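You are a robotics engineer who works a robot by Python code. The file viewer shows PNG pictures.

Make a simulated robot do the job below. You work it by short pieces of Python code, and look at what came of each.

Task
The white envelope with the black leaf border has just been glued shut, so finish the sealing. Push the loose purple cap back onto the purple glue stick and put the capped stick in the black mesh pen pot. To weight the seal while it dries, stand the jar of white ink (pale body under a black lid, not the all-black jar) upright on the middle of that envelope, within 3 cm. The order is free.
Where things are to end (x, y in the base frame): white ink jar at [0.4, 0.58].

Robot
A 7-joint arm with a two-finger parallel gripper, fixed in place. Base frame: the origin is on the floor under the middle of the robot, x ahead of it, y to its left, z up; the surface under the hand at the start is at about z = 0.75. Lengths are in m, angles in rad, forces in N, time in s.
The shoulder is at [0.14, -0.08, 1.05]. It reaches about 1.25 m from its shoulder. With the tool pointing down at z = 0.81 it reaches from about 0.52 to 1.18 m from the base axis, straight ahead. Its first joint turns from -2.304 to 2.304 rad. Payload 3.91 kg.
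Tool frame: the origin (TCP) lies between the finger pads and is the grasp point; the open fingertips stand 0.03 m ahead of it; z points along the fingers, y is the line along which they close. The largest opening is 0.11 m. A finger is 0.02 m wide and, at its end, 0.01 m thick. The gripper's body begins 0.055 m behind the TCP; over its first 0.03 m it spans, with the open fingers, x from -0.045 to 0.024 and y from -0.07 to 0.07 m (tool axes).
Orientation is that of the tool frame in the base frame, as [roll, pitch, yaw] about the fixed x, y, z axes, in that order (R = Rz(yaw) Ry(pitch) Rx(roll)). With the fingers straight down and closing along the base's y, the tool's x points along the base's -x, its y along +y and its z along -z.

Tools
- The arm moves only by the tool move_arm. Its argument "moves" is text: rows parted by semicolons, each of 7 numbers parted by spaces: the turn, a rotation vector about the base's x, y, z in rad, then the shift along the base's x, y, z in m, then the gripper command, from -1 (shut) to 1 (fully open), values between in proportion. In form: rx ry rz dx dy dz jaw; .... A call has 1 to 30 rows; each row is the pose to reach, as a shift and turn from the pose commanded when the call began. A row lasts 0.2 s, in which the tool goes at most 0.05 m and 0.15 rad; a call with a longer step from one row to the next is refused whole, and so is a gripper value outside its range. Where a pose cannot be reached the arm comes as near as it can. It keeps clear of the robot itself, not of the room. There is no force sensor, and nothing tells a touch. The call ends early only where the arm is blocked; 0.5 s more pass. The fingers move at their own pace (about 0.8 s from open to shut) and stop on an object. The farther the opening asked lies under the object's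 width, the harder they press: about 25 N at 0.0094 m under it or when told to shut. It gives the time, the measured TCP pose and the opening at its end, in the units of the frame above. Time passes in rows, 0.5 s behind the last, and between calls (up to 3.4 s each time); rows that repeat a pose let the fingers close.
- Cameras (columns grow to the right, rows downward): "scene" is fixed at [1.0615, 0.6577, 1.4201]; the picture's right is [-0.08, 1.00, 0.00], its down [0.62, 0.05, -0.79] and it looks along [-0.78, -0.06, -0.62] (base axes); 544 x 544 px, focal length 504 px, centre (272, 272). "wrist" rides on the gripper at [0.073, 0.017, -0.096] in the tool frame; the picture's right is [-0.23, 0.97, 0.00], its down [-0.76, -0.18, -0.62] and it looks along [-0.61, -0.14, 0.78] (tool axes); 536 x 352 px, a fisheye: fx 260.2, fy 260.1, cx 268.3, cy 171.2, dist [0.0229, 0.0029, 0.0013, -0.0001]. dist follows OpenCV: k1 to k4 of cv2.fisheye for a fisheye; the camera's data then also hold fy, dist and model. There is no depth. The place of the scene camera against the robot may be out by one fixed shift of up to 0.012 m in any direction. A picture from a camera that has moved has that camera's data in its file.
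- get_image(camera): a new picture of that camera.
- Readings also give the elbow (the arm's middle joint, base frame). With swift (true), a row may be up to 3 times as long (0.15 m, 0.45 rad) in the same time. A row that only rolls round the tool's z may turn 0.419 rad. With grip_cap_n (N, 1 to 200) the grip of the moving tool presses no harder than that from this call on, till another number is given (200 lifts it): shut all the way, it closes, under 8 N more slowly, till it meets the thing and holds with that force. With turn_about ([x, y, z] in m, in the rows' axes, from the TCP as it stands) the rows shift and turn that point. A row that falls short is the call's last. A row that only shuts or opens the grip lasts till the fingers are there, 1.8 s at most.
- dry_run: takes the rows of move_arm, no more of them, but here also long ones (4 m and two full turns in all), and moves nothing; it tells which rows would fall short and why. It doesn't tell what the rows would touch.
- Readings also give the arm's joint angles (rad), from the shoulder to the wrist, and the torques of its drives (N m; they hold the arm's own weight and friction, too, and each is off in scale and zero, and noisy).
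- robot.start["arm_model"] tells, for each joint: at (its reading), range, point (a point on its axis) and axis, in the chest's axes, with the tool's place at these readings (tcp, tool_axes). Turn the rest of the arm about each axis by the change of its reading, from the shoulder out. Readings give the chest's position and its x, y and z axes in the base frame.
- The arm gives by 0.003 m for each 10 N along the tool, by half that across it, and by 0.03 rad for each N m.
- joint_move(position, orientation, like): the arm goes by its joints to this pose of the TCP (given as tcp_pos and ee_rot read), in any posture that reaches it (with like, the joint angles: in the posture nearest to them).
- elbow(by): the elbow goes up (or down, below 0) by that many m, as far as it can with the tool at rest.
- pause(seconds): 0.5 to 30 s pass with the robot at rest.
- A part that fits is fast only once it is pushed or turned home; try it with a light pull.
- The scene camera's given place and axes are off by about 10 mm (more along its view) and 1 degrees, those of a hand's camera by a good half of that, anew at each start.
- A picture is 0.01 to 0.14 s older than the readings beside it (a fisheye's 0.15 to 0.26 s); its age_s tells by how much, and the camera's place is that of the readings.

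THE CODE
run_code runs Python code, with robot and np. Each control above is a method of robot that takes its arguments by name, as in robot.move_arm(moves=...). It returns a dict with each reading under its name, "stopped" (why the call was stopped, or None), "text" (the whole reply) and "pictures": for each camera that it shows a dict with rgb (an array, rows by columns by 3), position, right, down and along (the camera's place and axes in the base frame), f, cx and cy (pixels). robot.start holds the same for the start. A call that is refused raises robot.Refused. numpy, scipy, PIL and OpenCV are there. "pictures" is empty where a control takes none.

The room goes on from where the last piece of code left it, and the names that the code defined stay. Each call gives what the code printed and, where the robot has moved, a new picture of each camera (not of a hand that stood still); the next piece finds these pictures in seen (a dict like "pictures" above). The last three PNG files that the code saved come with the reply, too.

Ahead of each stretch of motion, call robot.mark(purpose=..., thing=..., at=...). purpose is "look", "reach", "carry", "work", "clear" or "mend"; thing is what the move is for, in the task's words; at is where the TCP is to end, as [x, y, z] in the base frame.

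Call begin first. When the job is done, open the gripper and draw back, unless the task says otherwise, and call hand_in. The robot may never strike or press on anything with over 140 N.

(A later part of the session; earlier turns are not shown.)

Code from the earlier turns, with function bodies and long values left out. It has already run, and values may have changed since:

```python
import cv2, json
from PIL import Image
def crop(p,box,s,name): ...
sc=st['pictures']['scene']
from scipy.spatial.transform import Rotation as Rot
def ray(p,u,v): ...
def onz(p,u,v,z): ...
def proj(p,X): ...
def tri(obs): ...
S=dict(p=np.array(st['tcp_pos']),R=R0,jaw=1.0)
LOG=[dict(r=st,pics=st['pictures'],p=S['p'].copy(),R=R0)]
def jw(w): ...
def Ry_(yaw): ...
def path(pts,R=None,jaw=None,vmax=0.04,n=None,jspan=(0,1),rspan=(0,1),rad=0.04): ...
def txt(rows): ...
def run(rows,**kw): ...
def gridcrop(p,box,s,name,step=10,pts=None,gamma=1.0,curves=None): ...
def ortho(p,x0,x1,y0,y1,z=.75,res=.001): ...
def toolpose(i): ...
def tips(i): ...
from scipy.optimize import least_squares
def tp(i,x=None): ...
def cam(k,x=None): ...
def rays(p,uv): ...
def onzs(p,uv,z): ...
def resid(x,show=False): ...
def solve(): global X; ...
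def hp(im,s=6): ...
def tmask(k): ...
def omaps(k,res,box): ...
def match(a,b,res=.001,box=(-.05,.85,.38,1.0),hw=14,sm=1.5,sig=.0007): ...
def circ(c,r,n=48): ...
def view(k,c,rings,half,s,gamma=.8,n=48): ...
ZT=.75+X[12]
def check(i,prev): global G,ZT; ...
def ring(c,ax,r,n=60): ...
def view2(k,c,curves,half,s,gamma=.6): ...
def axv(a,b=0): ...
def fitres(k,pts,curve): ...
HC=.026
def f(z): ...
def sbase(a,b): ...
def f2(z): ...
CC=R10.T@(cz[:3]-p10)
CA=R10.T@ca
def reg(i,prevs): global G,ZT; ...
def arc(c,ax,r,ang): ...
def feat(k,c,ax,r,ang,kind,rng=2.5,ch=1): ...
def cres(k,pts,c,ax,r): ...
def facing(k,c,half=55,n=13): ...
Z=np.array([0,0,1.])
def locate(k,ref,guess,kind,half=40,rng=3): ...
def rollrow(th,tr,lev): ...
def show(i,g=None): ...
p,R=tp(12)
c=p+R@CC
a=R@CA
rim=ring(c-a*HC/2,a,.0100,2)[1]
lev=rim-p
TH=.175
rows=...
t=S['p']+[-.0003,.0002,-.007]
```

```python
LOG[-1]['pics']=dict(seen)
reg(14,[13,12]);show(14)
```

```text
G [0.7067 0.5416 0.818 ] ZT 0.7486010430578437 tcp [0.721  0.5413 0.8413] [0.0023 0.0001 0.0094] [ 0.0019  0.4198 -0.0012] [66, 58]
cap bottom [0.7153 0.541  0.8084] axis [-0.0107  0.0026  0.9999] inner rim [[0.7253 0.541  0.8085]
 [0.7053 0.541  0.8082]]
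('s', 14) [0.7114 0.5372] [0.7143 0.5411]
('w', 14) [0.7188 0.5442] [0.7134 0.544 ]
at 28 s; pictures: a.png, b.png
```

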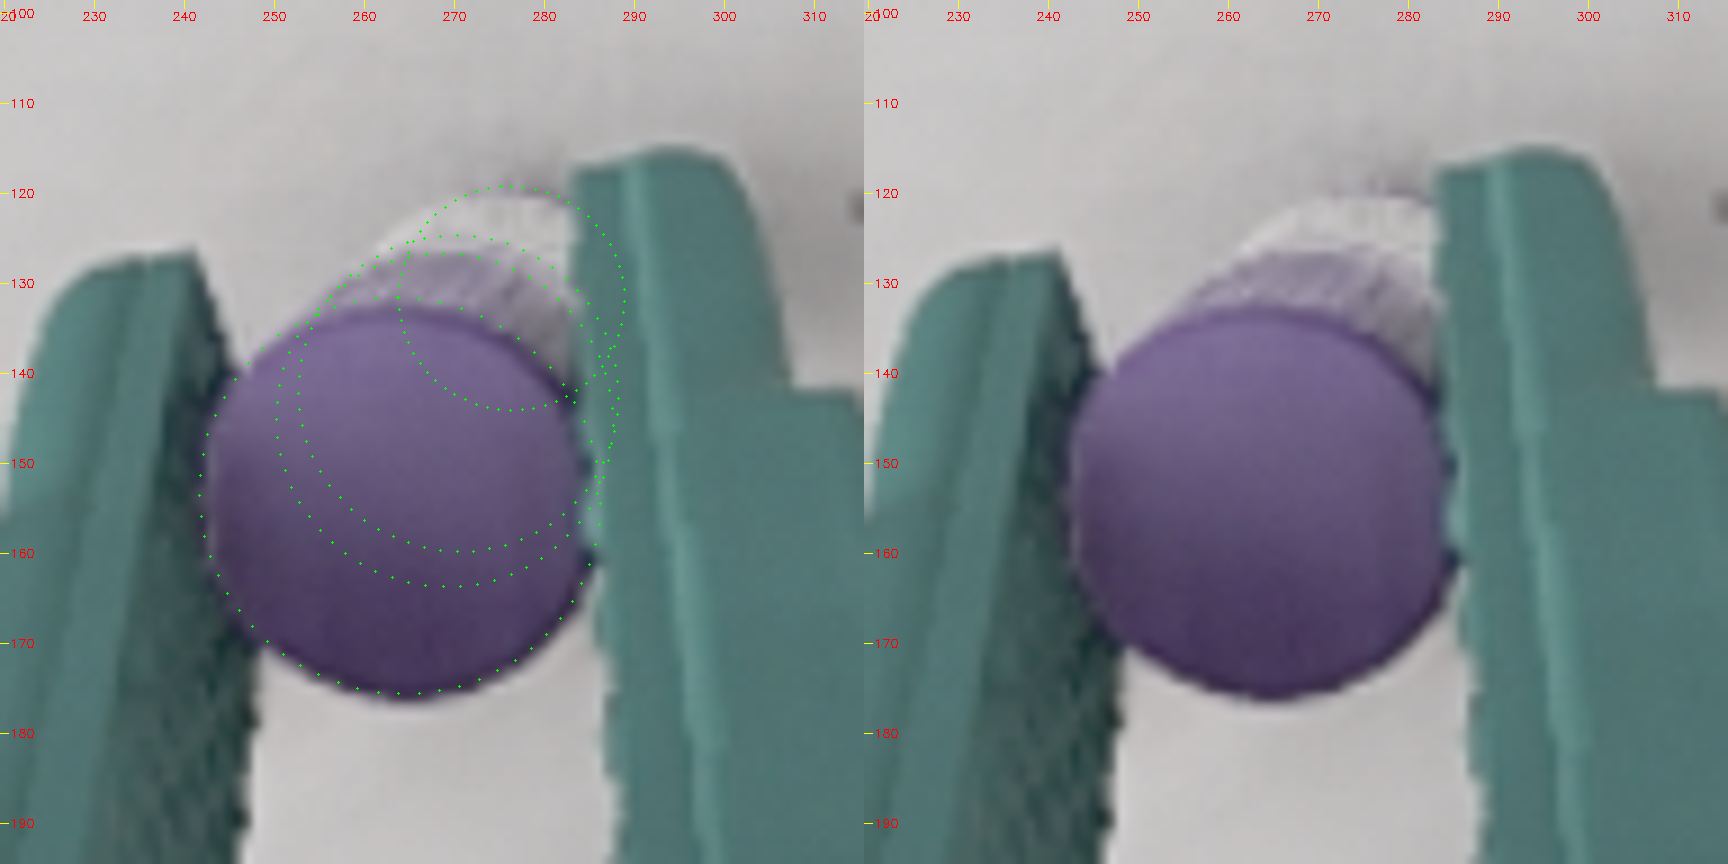

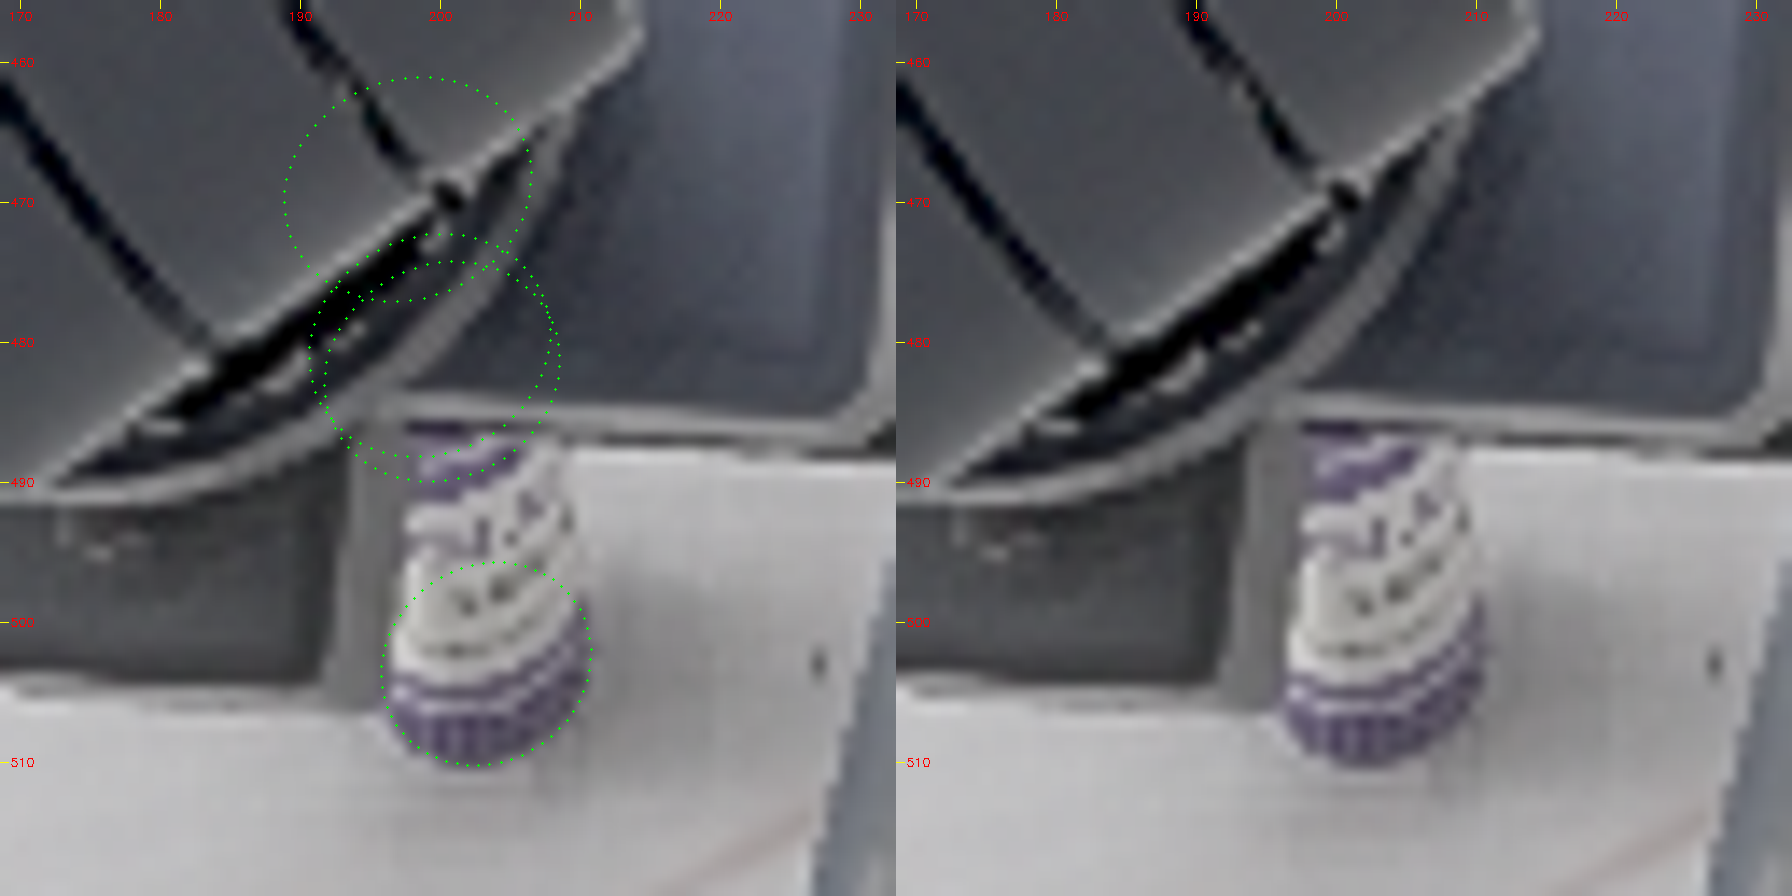

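```python
cs0,cw0=cam(('s',0)),cam(('w',0))
rim_s=[(419.9,218.3),(424,213.7),(434,212.2),(445,213.5),(454,218),(457.2,224),(452,230),(441,231.3),(430,228.7),(422.5,224)]
rim_w=[(388.4,5),(390,15),(395,24),(403,30),(413,32),(423,29),(431,21),(435,9)]
bot_s=[(413,252),(417,246.5),(427,244),(438,245.5),(446,250),(449.3,256)]
bot_w=[(367.5,3),(370,11),(377,18.5),(386,22.3),(394,22)]
def f(z):
    return np.r_[cres(('s',0),rim_s,[z[0],z[1],z[2]],Z,z[3]),cres(('w',0),rim_w,[z[0],z[1],z[2]],Z,z[3]),
      cres(('s',0),bot_s,[z[0],z[1],ZT+.003],Z,z[4]),cres(('w',0),bot_w,[z[0],z[1],ZT+.003],Z,z[4])]
s=least_squares(f,[.09,.96,.84,.04,.04],x_scale=.001,diff_step=1e-4);POT=s.x;print(POT,s.fun.round(1))
cur=[ring(POT[:3],Z,POT[3]),ring([POT[0],POT[1],ZT+.003],Z,POT[4])]
a=view2(('s',0),[POT[0],POT[1],.8],cur,45,9,.8);b=view2(('w',0),[POT[0]+.03,POT[1],.8],cur,45,9,.8)
Image.fromarray(np.hstack([a,b])).save('a.png')
print('table back edge',onzs(cs0,[[437,180],[468,255],[492,325],[520,385],[540,440]],ZT))
print('lamp base',onzs(cs0,[[398,185]],ZT+.02))
for x in (-.3,-.2,-.15,-.1):
    print(x,[ (lambda o,d:(o+d*(x-o[0])/d[0]).round(3))(*ray(cs0,u,v)) for u,v in [(432,90),(345,20),(328,70),(463,183)]])
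for u,v in [(463,183),(473,180),(515,20)]:
    o,d=ray(cs0,u,v);print('on wall',o+d*(1.04-o[1])/d[1])
gridcrop(cs0,(280,0,544,330),4,'b.png',20)
```

```text
[0.098  0.9603 0.8423 0.0409 0.0418] [-0.3 -0.1 -0.3  0.1 -0.  -0.8 -0.5 -0.3 -0.4 -0.5 -0.2  0.4  0.9  0.9
  0.6  0.2 -0.3 -0.7 -1.1 -0.1  0.8  1.4  1.3  0.3 -0.2  0.  -0.3 -0.3
 -0.3]
table back edge [[-0.2862  1.0476  0.7486]
 [ 0.0867  1.0487  0.7486]
 [ 0.3214  1.0397  0.7486]
 [ 0.4695  1.0468  0.7486]
 [ 0.5779  1.0432  0.7486]]
lamp base [[-0.2076  0.9225  0.7686]]
-0.3 [array([-0.3  ,  0.986,  1.   ]), array([-0.3  ,  0.744,  1.163]), array([-0.3  ,  0.711,  1.044]), array([-0.3  ,  1.128,  0.735])]
-0.2 [array([-0.2  ,  0.962,  1.032]), array([-0.2  ,  0.737,  1.183]), array([-0.2  ,  0.707,  1.072]), array([-0.2  ,  1.093,  0.786])]
-0.15 [array([-0.15 ,  0.95 ,  1.048]), array([-0.15 ,  0.734,  1.193]), array([-0.15 ,  0.705,  1.086]), array([-0.15 ,  1.076,  0.811])]
-0.1 [array([-0.1  ,  0.938,  1.063]), array([-0.1  ,  0.731,  1.202]), array([-0.1  ,  0.703,  1.101]), array([-0.1  ,  1.059,  0.837])]
on wall [-0.0451  1.04    0.8648]
on wall [0.0132 1.04   0.9028]
on wall [0.002  1.04   1.2282]
at 28 s; pictures: a.png, b.png
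```

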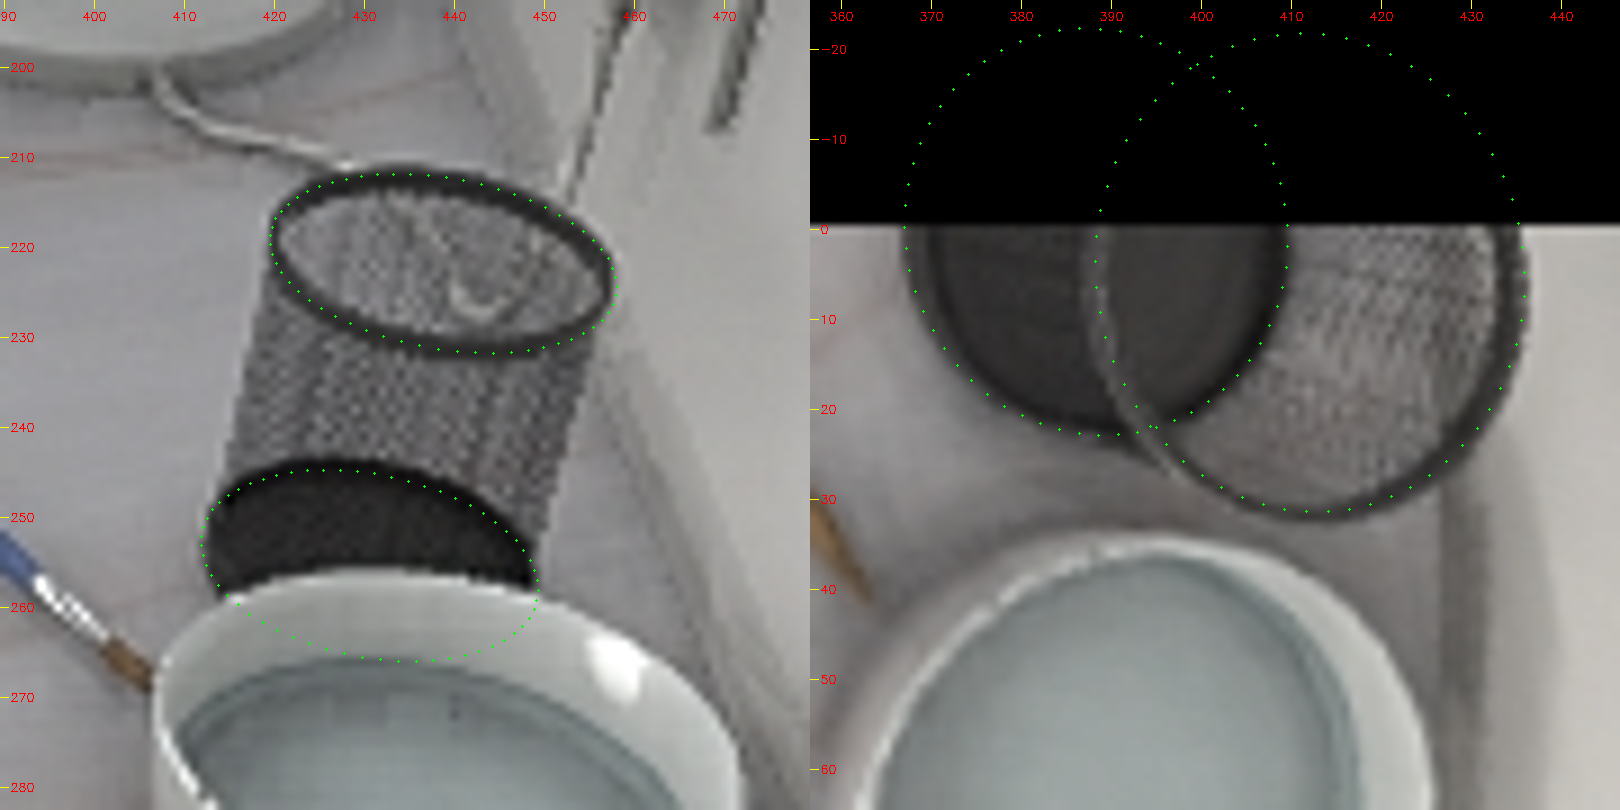

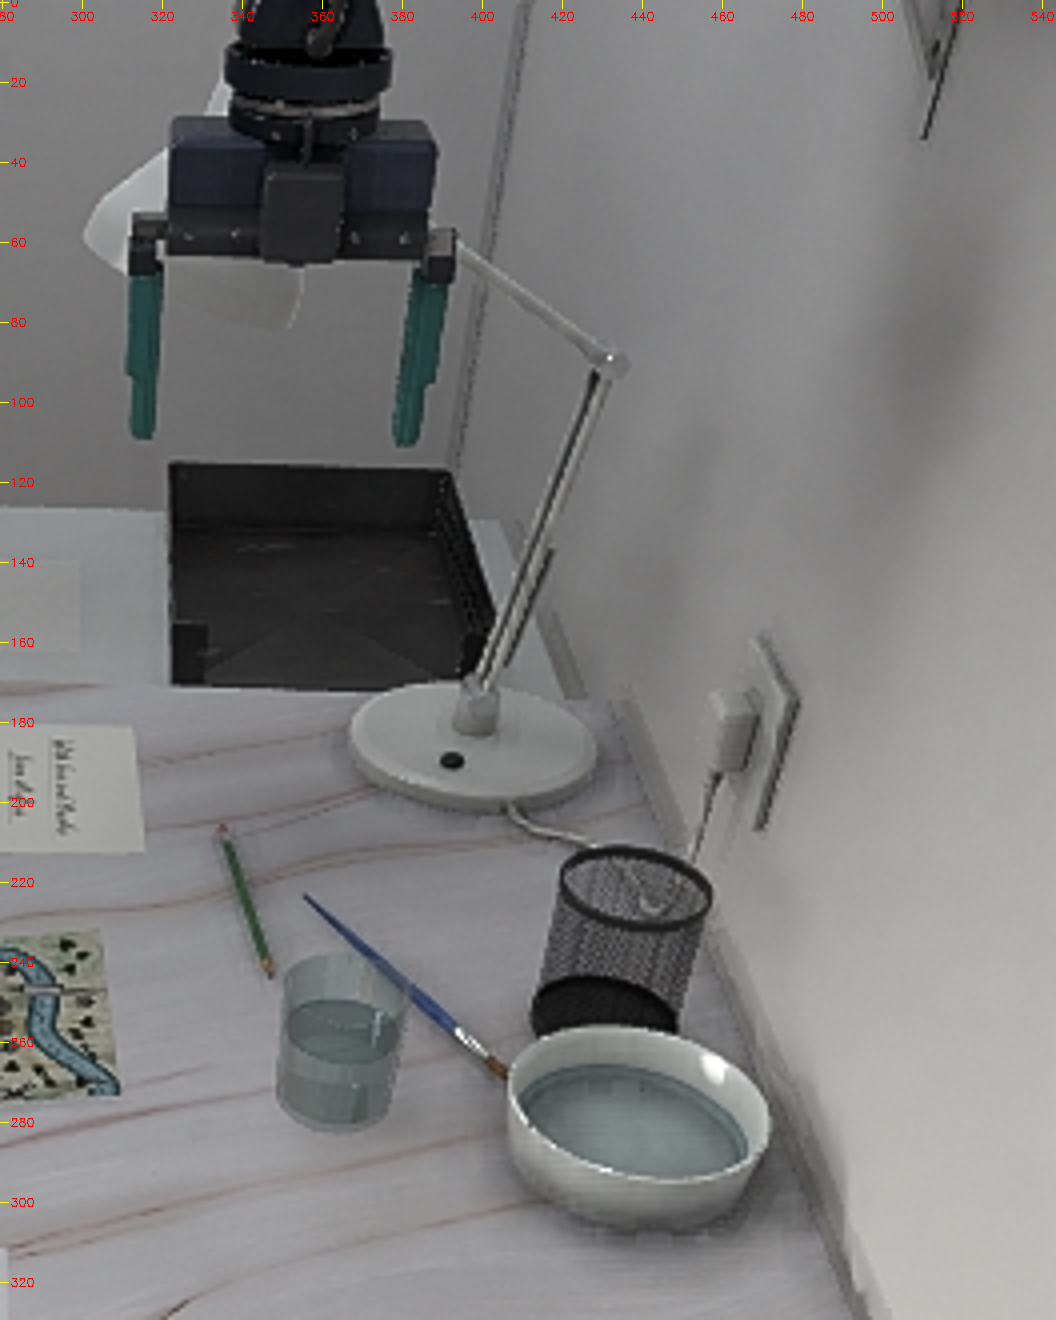

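```python
t=S['p']+[0,0,.015]
robot.mark(purpose='work',thing='purple cap on the glue stick',at=t.tolist())
r=run(path([t],n=4))
```

```text
15 stopped None cmd [0.7187 0.5412 0.8469] tcp [0.72, 0.5423, 0.8469] [-3.14, -0.416, 3.14] w 0.0221 t 29.0 
  q [-0.679, 1.016, 0.138, 1.203, 0.176, 1.234, 0.688] 
  tq [0.46, -55.12, -0.02, -15.09, 0.43, 0.52, -0.12] []
at 29 s; pictures: scene, wrist
```

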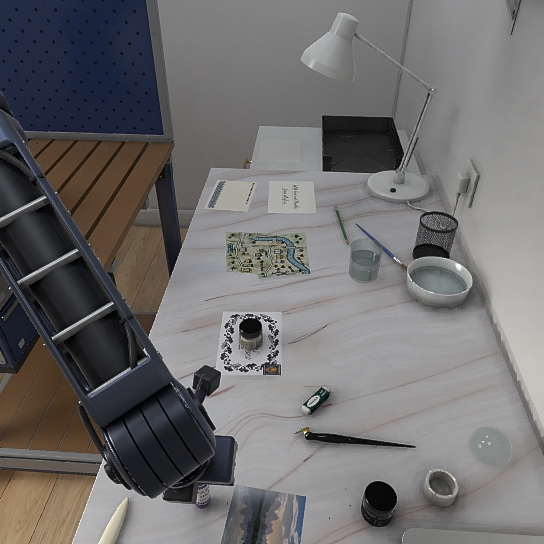

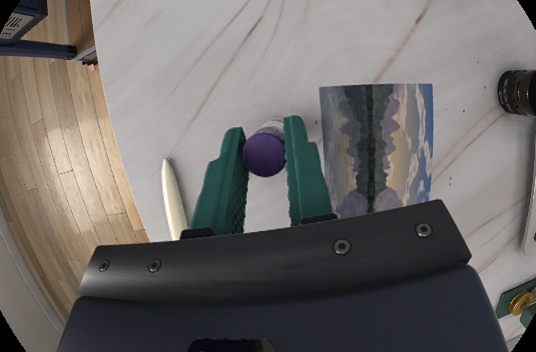

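```python
LOG[-1]['pics']=dict(seen)
reg(15,[13]);show(15)
Image.fromarray(np.hstack([gridcrop(cam(('s',i)),(180,475,230,520),14,None,gamma=.8) for i in (14,15)])).save('c.png')
```

```text
G [0.7067 0.5417 0.8181] ZT 0.7487662037822724 tcp [0.72   0.5412 0.8453] [ 0.0013 -0.     -0.0016] [-0.0014  0.4157 -0.002 ] [62]
cap bottom [0.7144 0.5408 0.8123] axis [-0.0149  0.0059  0.9999] inner rim [[0.7244 0.5408 0.8125]
 [0.7044 0.5408 0.8122]]
('s', 15) [0.7067 0.5429] [0.7116 0.5394]
('w', 15) [0.719  0.5442] [0.7144 0.5434]
at 29 s; pictures: a.png, b.png, c.png
```

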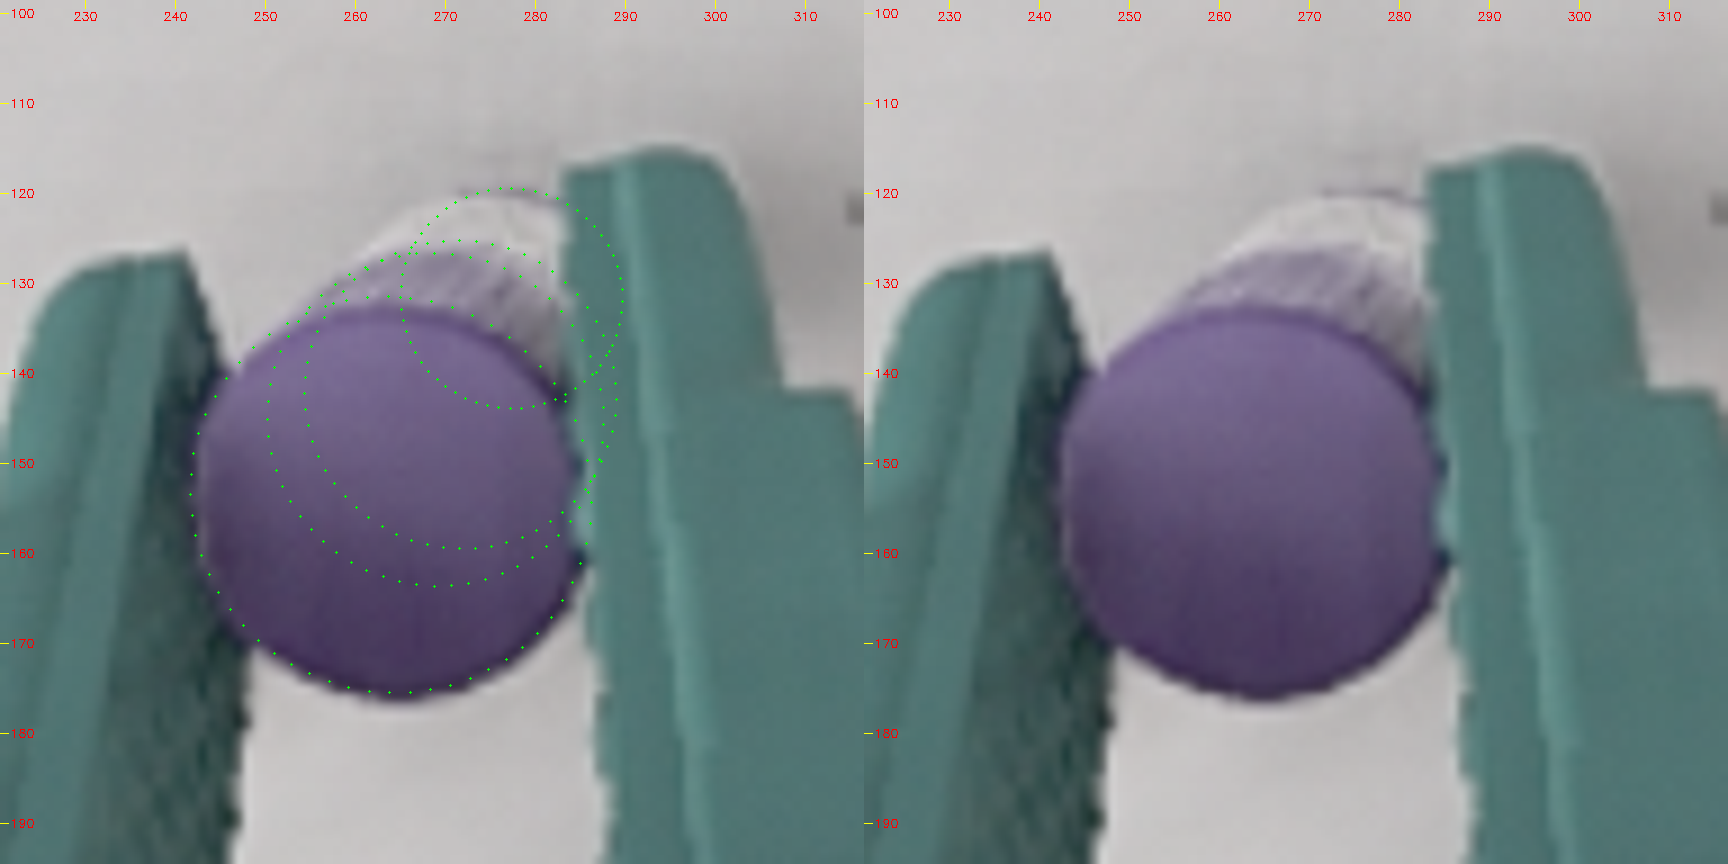

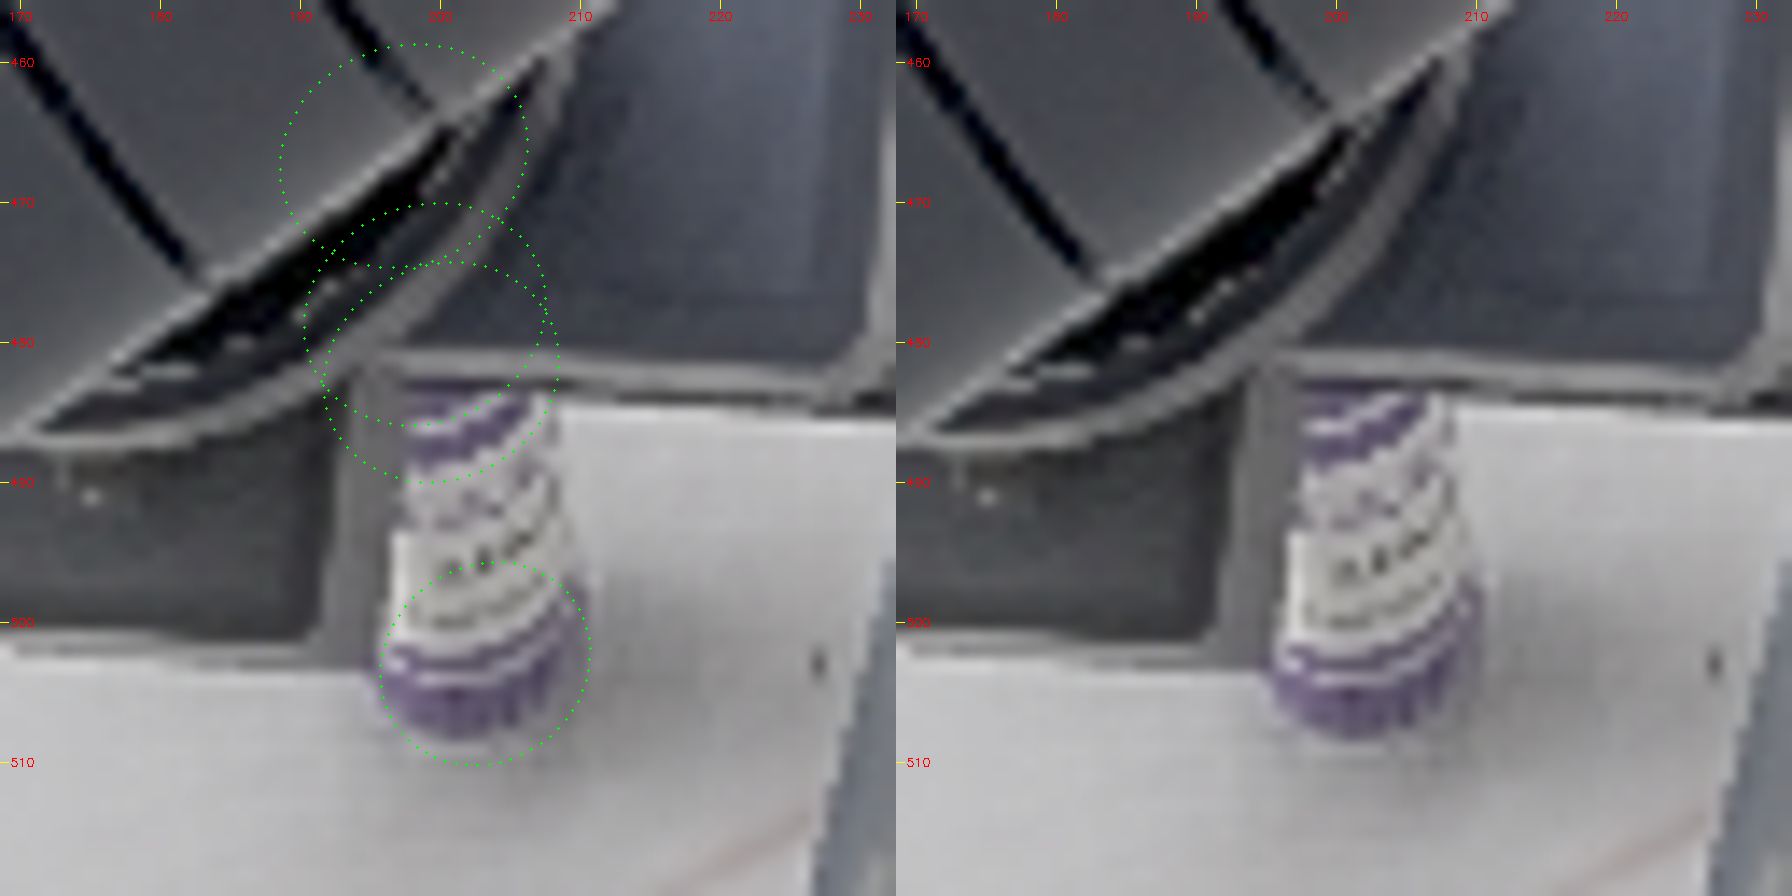

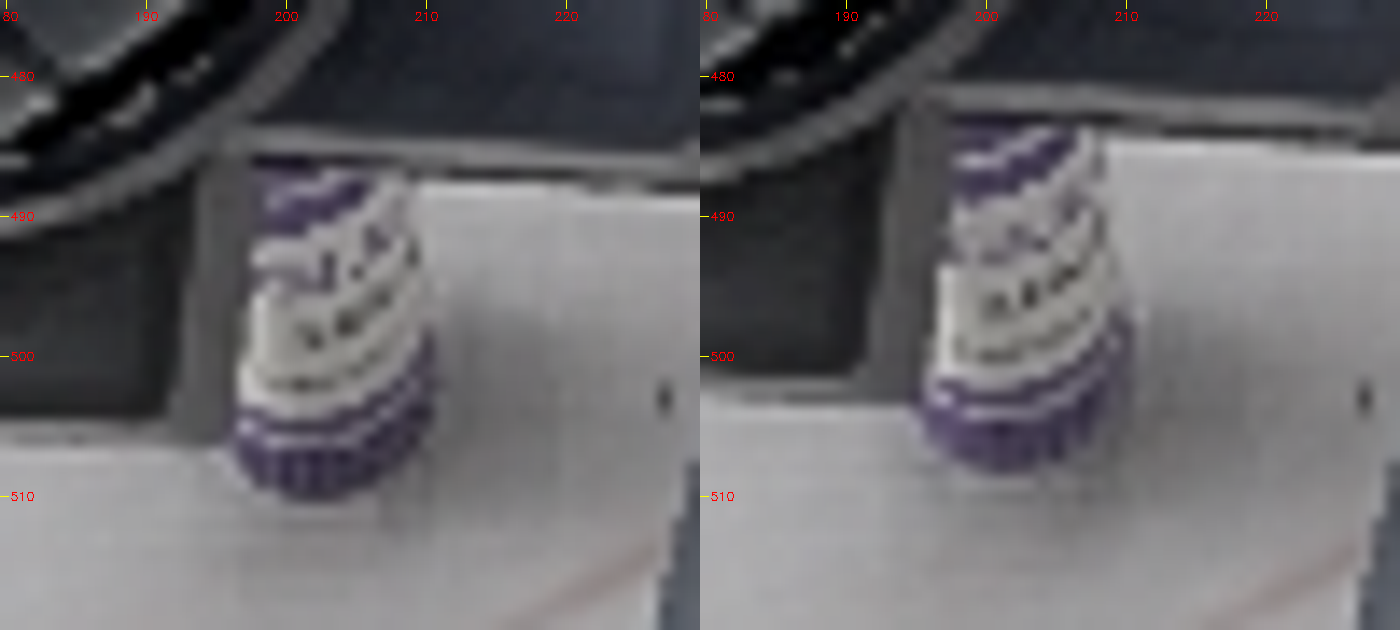

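```python
yaw=np.radians(-50);lean=np.array([np.cos(yaw),np.sin(yaw),0])
Rp=Rot.from_rotvec([0,0,yaw])*S['R']
hv=np.array([POT[0],POT[1],.957])+.002*lean-[.001,0,0]
rows=path([S['p']+[0,0,.09],[.30,.825,.975],hv],R=Rp,vmax=.044,rad=.07,rspan=(.1,.92))
print(len(rows),np.linalg.norm(np.diff(rows[:,3:6],axis=0),axis=1).max());print(rows[:,3:6]+S['p'])
dr=robot.dry_run(moves=txt(rows));print(dr['text'])
```

```text
26 0.04208304755808266
[[0.7187 0.5412 0.8477]
 [0.7187 0.5412 0.8532]
 [0.7187 0.5412 0.867 ]
 [0.7187 0.5412 0.8907]
 [0.7098 0.5473 0.921 ]
 [0.681  0.5667 0.9386]
 [0.6466 0.5901 0.9434]
 [0.6118 0.6137 0.9466]
 [0.5771 0.6372 0.9498]
 [0.5423 0.6607 0.9529]
 [0.5076 0.6843 0.9561]
 [0.4729 0.7078 0.9593]
 [0.4381 0.7314 0.9624]
 [0.4034 0.7549 0.9656]
 [0.3687 0.7785 0.9687]
 [0.3339 0.802  0.9715]
 [0.299  0.8255 0.9724]
 [0.264  0.8489 0.9714]
 [0.229  0.8721 0.9687]
 [0.1941 0.8952 0.9656]
 [0.1614 0.917  0.9626]
 [0.1341 0.935  0.9602]
 [0.1147 0.9479 0.9585]
 [0.1034 0.9554 0.9575]
 [0.099  0.9584 0.9571]
 [0.0983 0.9588 0.957 ]]
every row is in reach
at 29 s; pictures: scene, wrist
```

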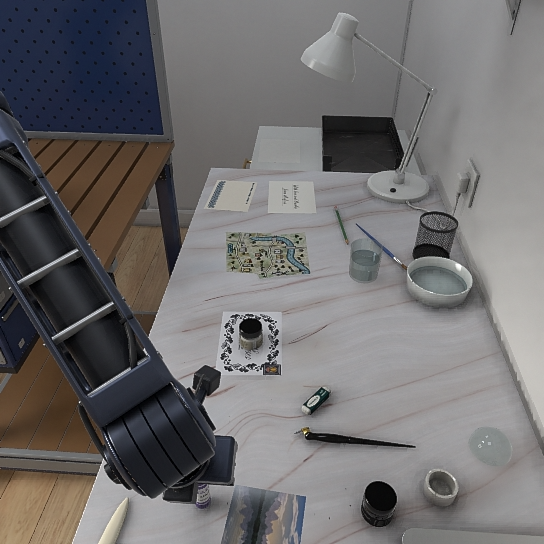

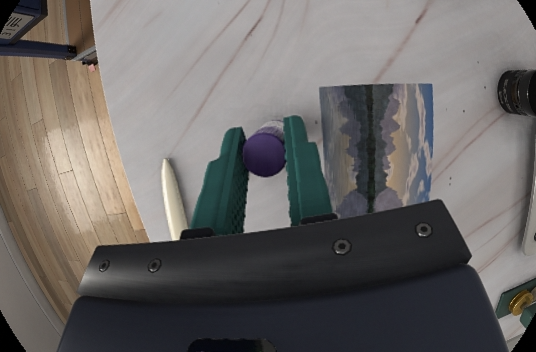

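```python
robot.mark(purpose='carry',thing='capped glue stick',at=hv.tolist())
r=run(rows)
```

```text
16 stopped None cmd [0.0983 0.9588 0.957 ] tcp [0.0993, 0.9603, 0.9598] [-3.139, -0.415, 2.272] w 0.0221 t 34.4 
  q [-1.571, 1.058, -0.035, 0.866, 0.374, 0.93, 2.248] 
  tq [0.34, -57.92, -2.91, -18.36, 0.54, -0.28, -0.1] []
at 34 s; pictures: scene, wrist
```

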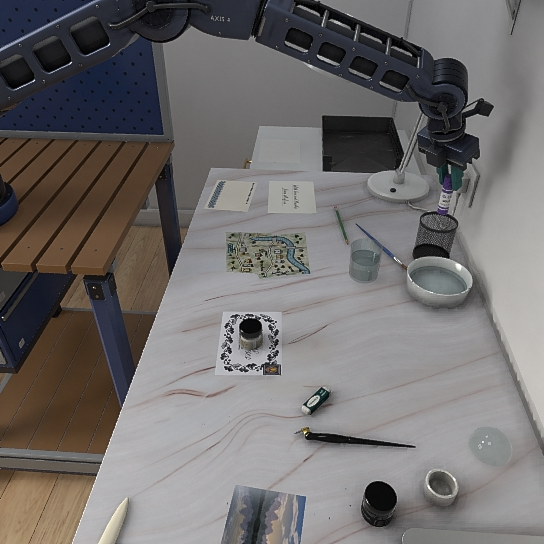

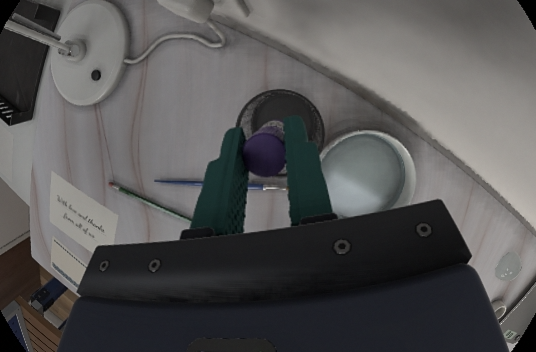

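```python
LOG[-1]['pics']=dict(seen)
p,R=tp(16);c=p+R@CC;a=R@CA;cb=c-a*HC/2;foot=cb-a*.0598
print('foot',foot,'axis',a,'pot',POT)
cur=[ring(POT[:3],Z,POT[3]),ring([POT[0],POT[1],ZT+.003],Z,POT[4]),ring(foot,a,.0103,20),ring(cb,a,.0112,20)]
Image.fromarray(np.hstack([view2(('w',16),POT[:3],cur,65,7,.6),view2(('w',16),POT[:3],[],65,7,.6)])).save('a.png')
Image.fromarray(np.hstack([view2(('s',16),foot+[0,0,.01],cur,45,10,.7),view2(('s',16),foot+[0,0,.01],[],45,10,.7)])).save('b.png')
```

```text
foot [0.0957 0.9633 0.8671] axis [-0.0051  0.0161  0.9999] pot [0.098  0.9603 0.8423 0.0409 0.0418]
at 34 s; pictures: a.png, b.png
```

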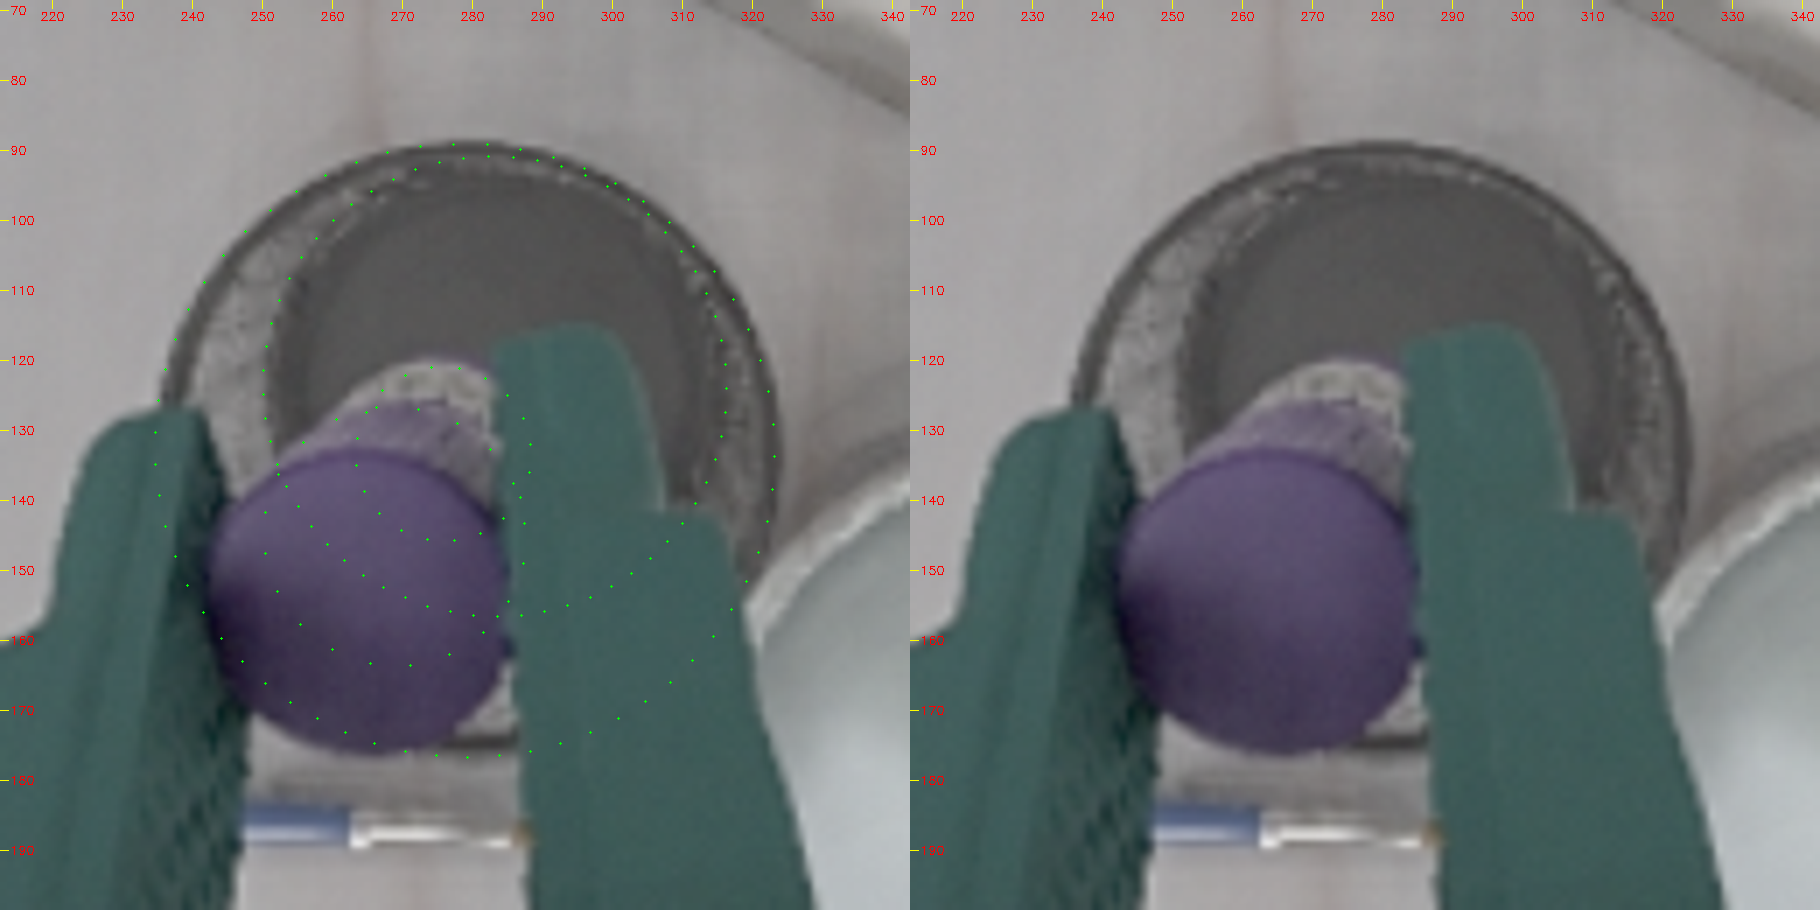

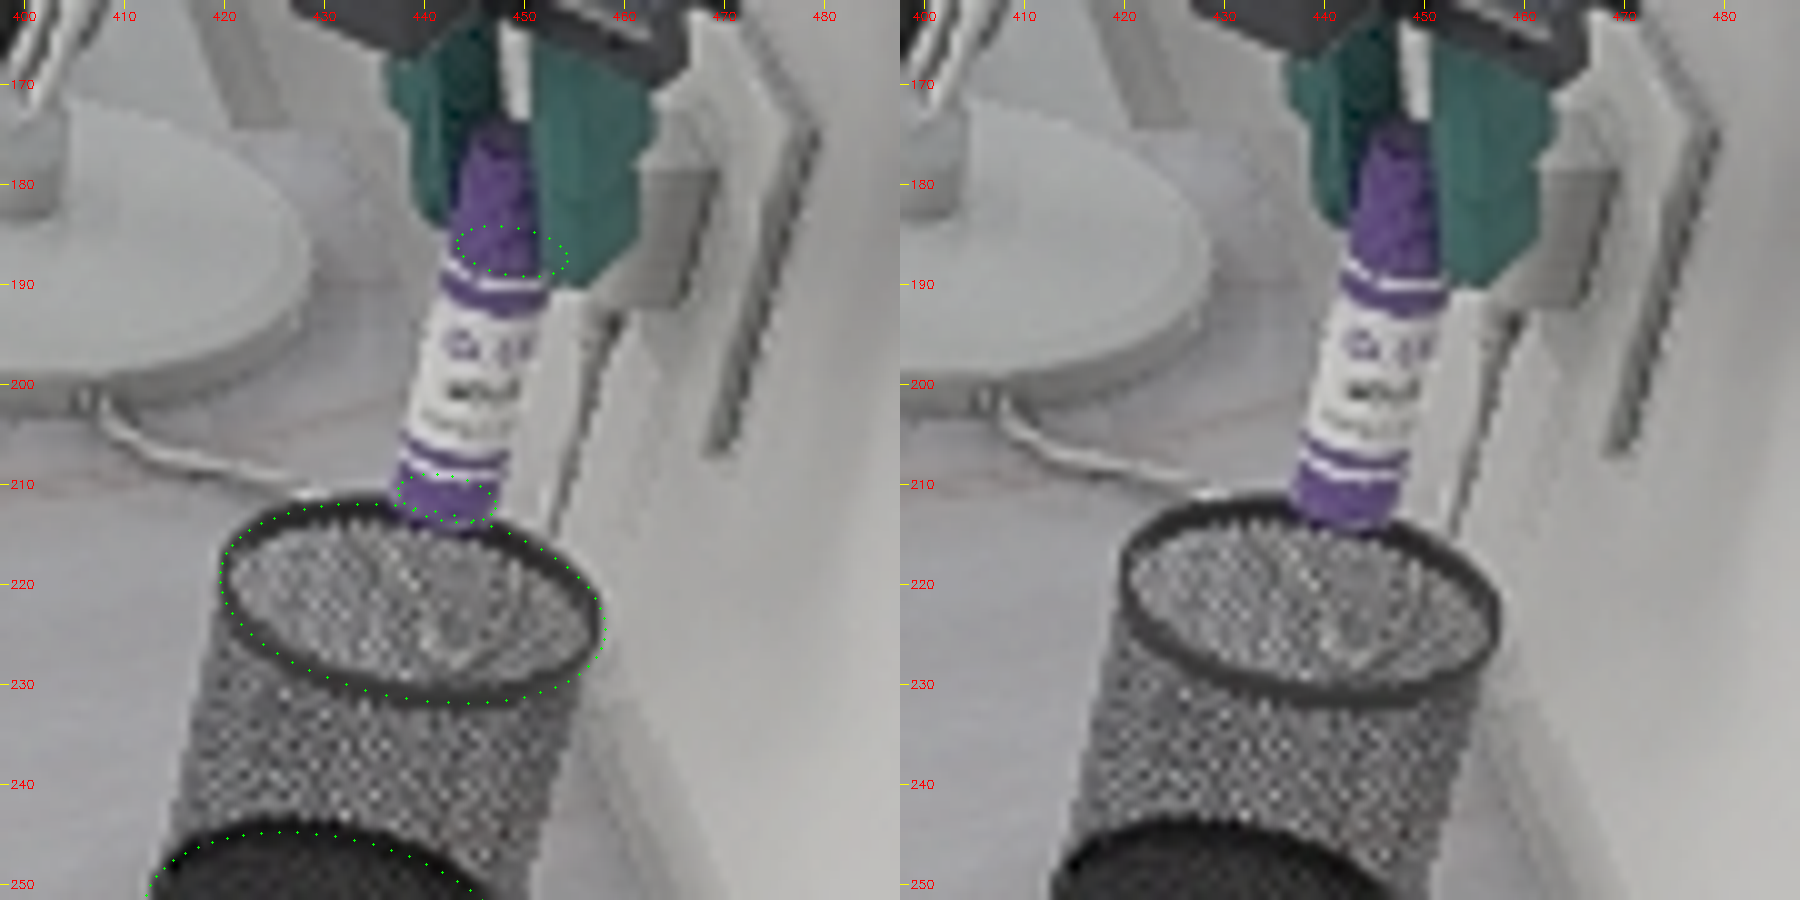

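```python
t=np.array([S['p'][0],S['p'][1]-.0005,.8455])
rows=path([t],vmax=.022)
l=rows[-1].copy();l[5]-=.002;rows=np.vstack([rows,l])
robot.mark(purpose='carry',thing='capped glue stick',at=(t-[0,0,.002]).tolist())
r=run(rows)
```

```text
17 stopped None cmd [0.0983 0.9583 0.8435] tcp [0.1005, 0.959, 0.8466] [-3.141, -0.415, 2.272] w 0.0221 t 36.2 
  q [-1.562, 1.159, -0.01, 0.895, 0.389, 0.805, 2.197] 
  tq [-0.93, -54.2, -2.44, -15.31, 0.27, -0.04, -0.14] []
at 36 s; pictures: scene, wrist
```

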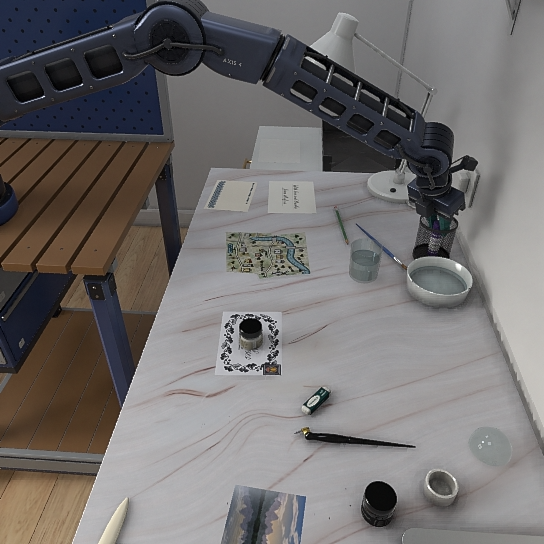

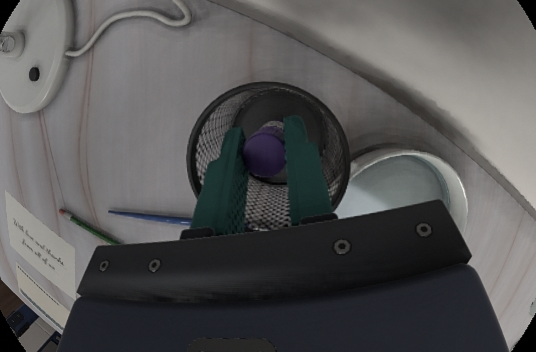

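```python
LOG[-1]['pics']=dict(seen)
op=np.r_[0,0,0,0,0,0,jw(.031)];S['jaw']=jw(.031)
t=np.array([.16,.86,1.0])
rows=np.vstack([op,path([S['p']+[0,0,.11],t],jaw=1.0,jspan=(.5,1),vmax=.032,rad=.04)])
print(rows[:,3:])
robot.mark(purpose='clear',thing='capped glue stick',at=t.tolist())
r=run(rows)
```

```text
[[ 0.      0.      0.     -0.4364]
 [ 0.      0.      0.0037 -0.4364]
 [ 0.      0.      0.0232 -0.4364]
 [ 0.      0.      0.0529 -0.4364]
 [ 0.0006 -0.001   0.0829 -0.4364]
 [ 0.0075 -0.0119  0.1097 -0.4344]
 [ 0.0209 -0.0332  0.1257 -0.0514]
 [ 0.0357 -0.0569  0.1369  0.3316]
 [ 0.0504 -0.0802  0.148   0.7083]
 [ 0.0599 -0.0954  0.1552  0.9541]
 [ 0.0617 -0.0983  0.1565  1.    ]]
18 stopped None cmd [0.16 0.86 1.  ] tcp [0.1627, 0.8616, 0.9992] [3.139, -0.417, 2.27] w 0.11 t 39.4 
  q [-1.484, 0.81, 0.005, 1.267, 0.403, 0.799, 2.114] 
  tq [0.06, -50.83, -2.45, -17.5, 0.36, -0.15, -0.12] []
at 39 s; pictures: scene, wrist
```

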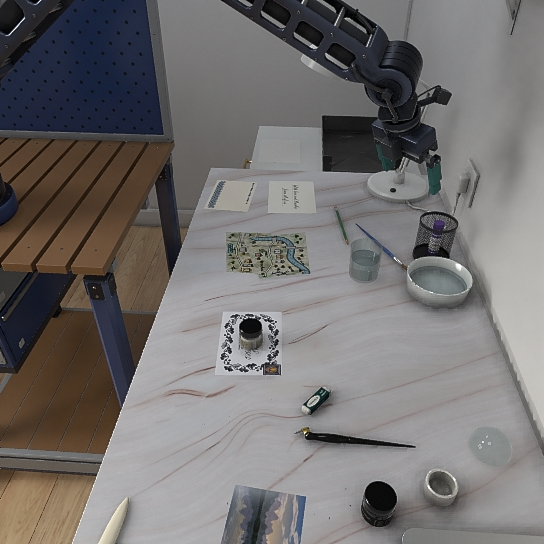

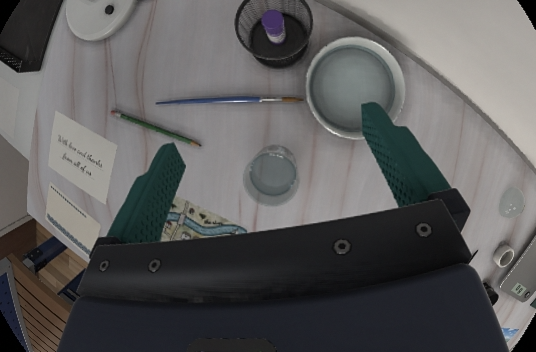

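```python
LOG[-1]['pics']=dict(seen)
k=('s',18)
jb=locate(k,np.array([0,0,ZT+.043,.021]),[.403,.576],1,rng=2.5) if False else None
c=np.array([.403,.576,ZT+.043])
F=feat(k,c,Z,.021,facing(k,c,70)+180,1,3)
z=least_squares(lambda z:cres(k,F,np.r_[z,c[2]],Z,.021),c[:2],x_scale=.001,diff_step=1e-4).x
Ec=onzs(cam(k),[[222.5,311.3],[281.6,311.7],[281.2,375.3],[214.3,374.7]],ZT+.001).mean(0)
print('jar',z,'envelope centre',Ec,'off',np.linalg.norm(z-Ec[:2]),'to target',np.linalg.norm(z-[.4,.58]))
Image.fromarray(np.hstack([view2(k,[z[0],z[1],.77],[ring(np.r_[z,c[2]],Z,.021),ring(np.r_[z,ZT+.001],Z,.021)],45,8,.8),gridcrop(cam(k),(395,190,485,280),8,None,gamma=.7)])).save('a.png')
gridcrop(cam(('w',18)),(225,0,325,80),9,'b.png',gamma=.6)
d=np.abs(cv2.GaussianBlur(seen['scene']['rgb'],(0,0),1).astype(int)-cv2.GaussianBlur(sc['rgb'],(0,0),1)).max(2)
Image.fromarray(np.clip(d*4,0,255).astype(np.uint8)).resize((1088,1088)).save('c.png')
```

```text
jar [0.4023 0.576 ] envelope centre [0.4011 0.5743 0.7498] off 0.0021539839877573142 to target 0.004631541417479482
at 39 s; pictures: a.png, b.png, c.png
```

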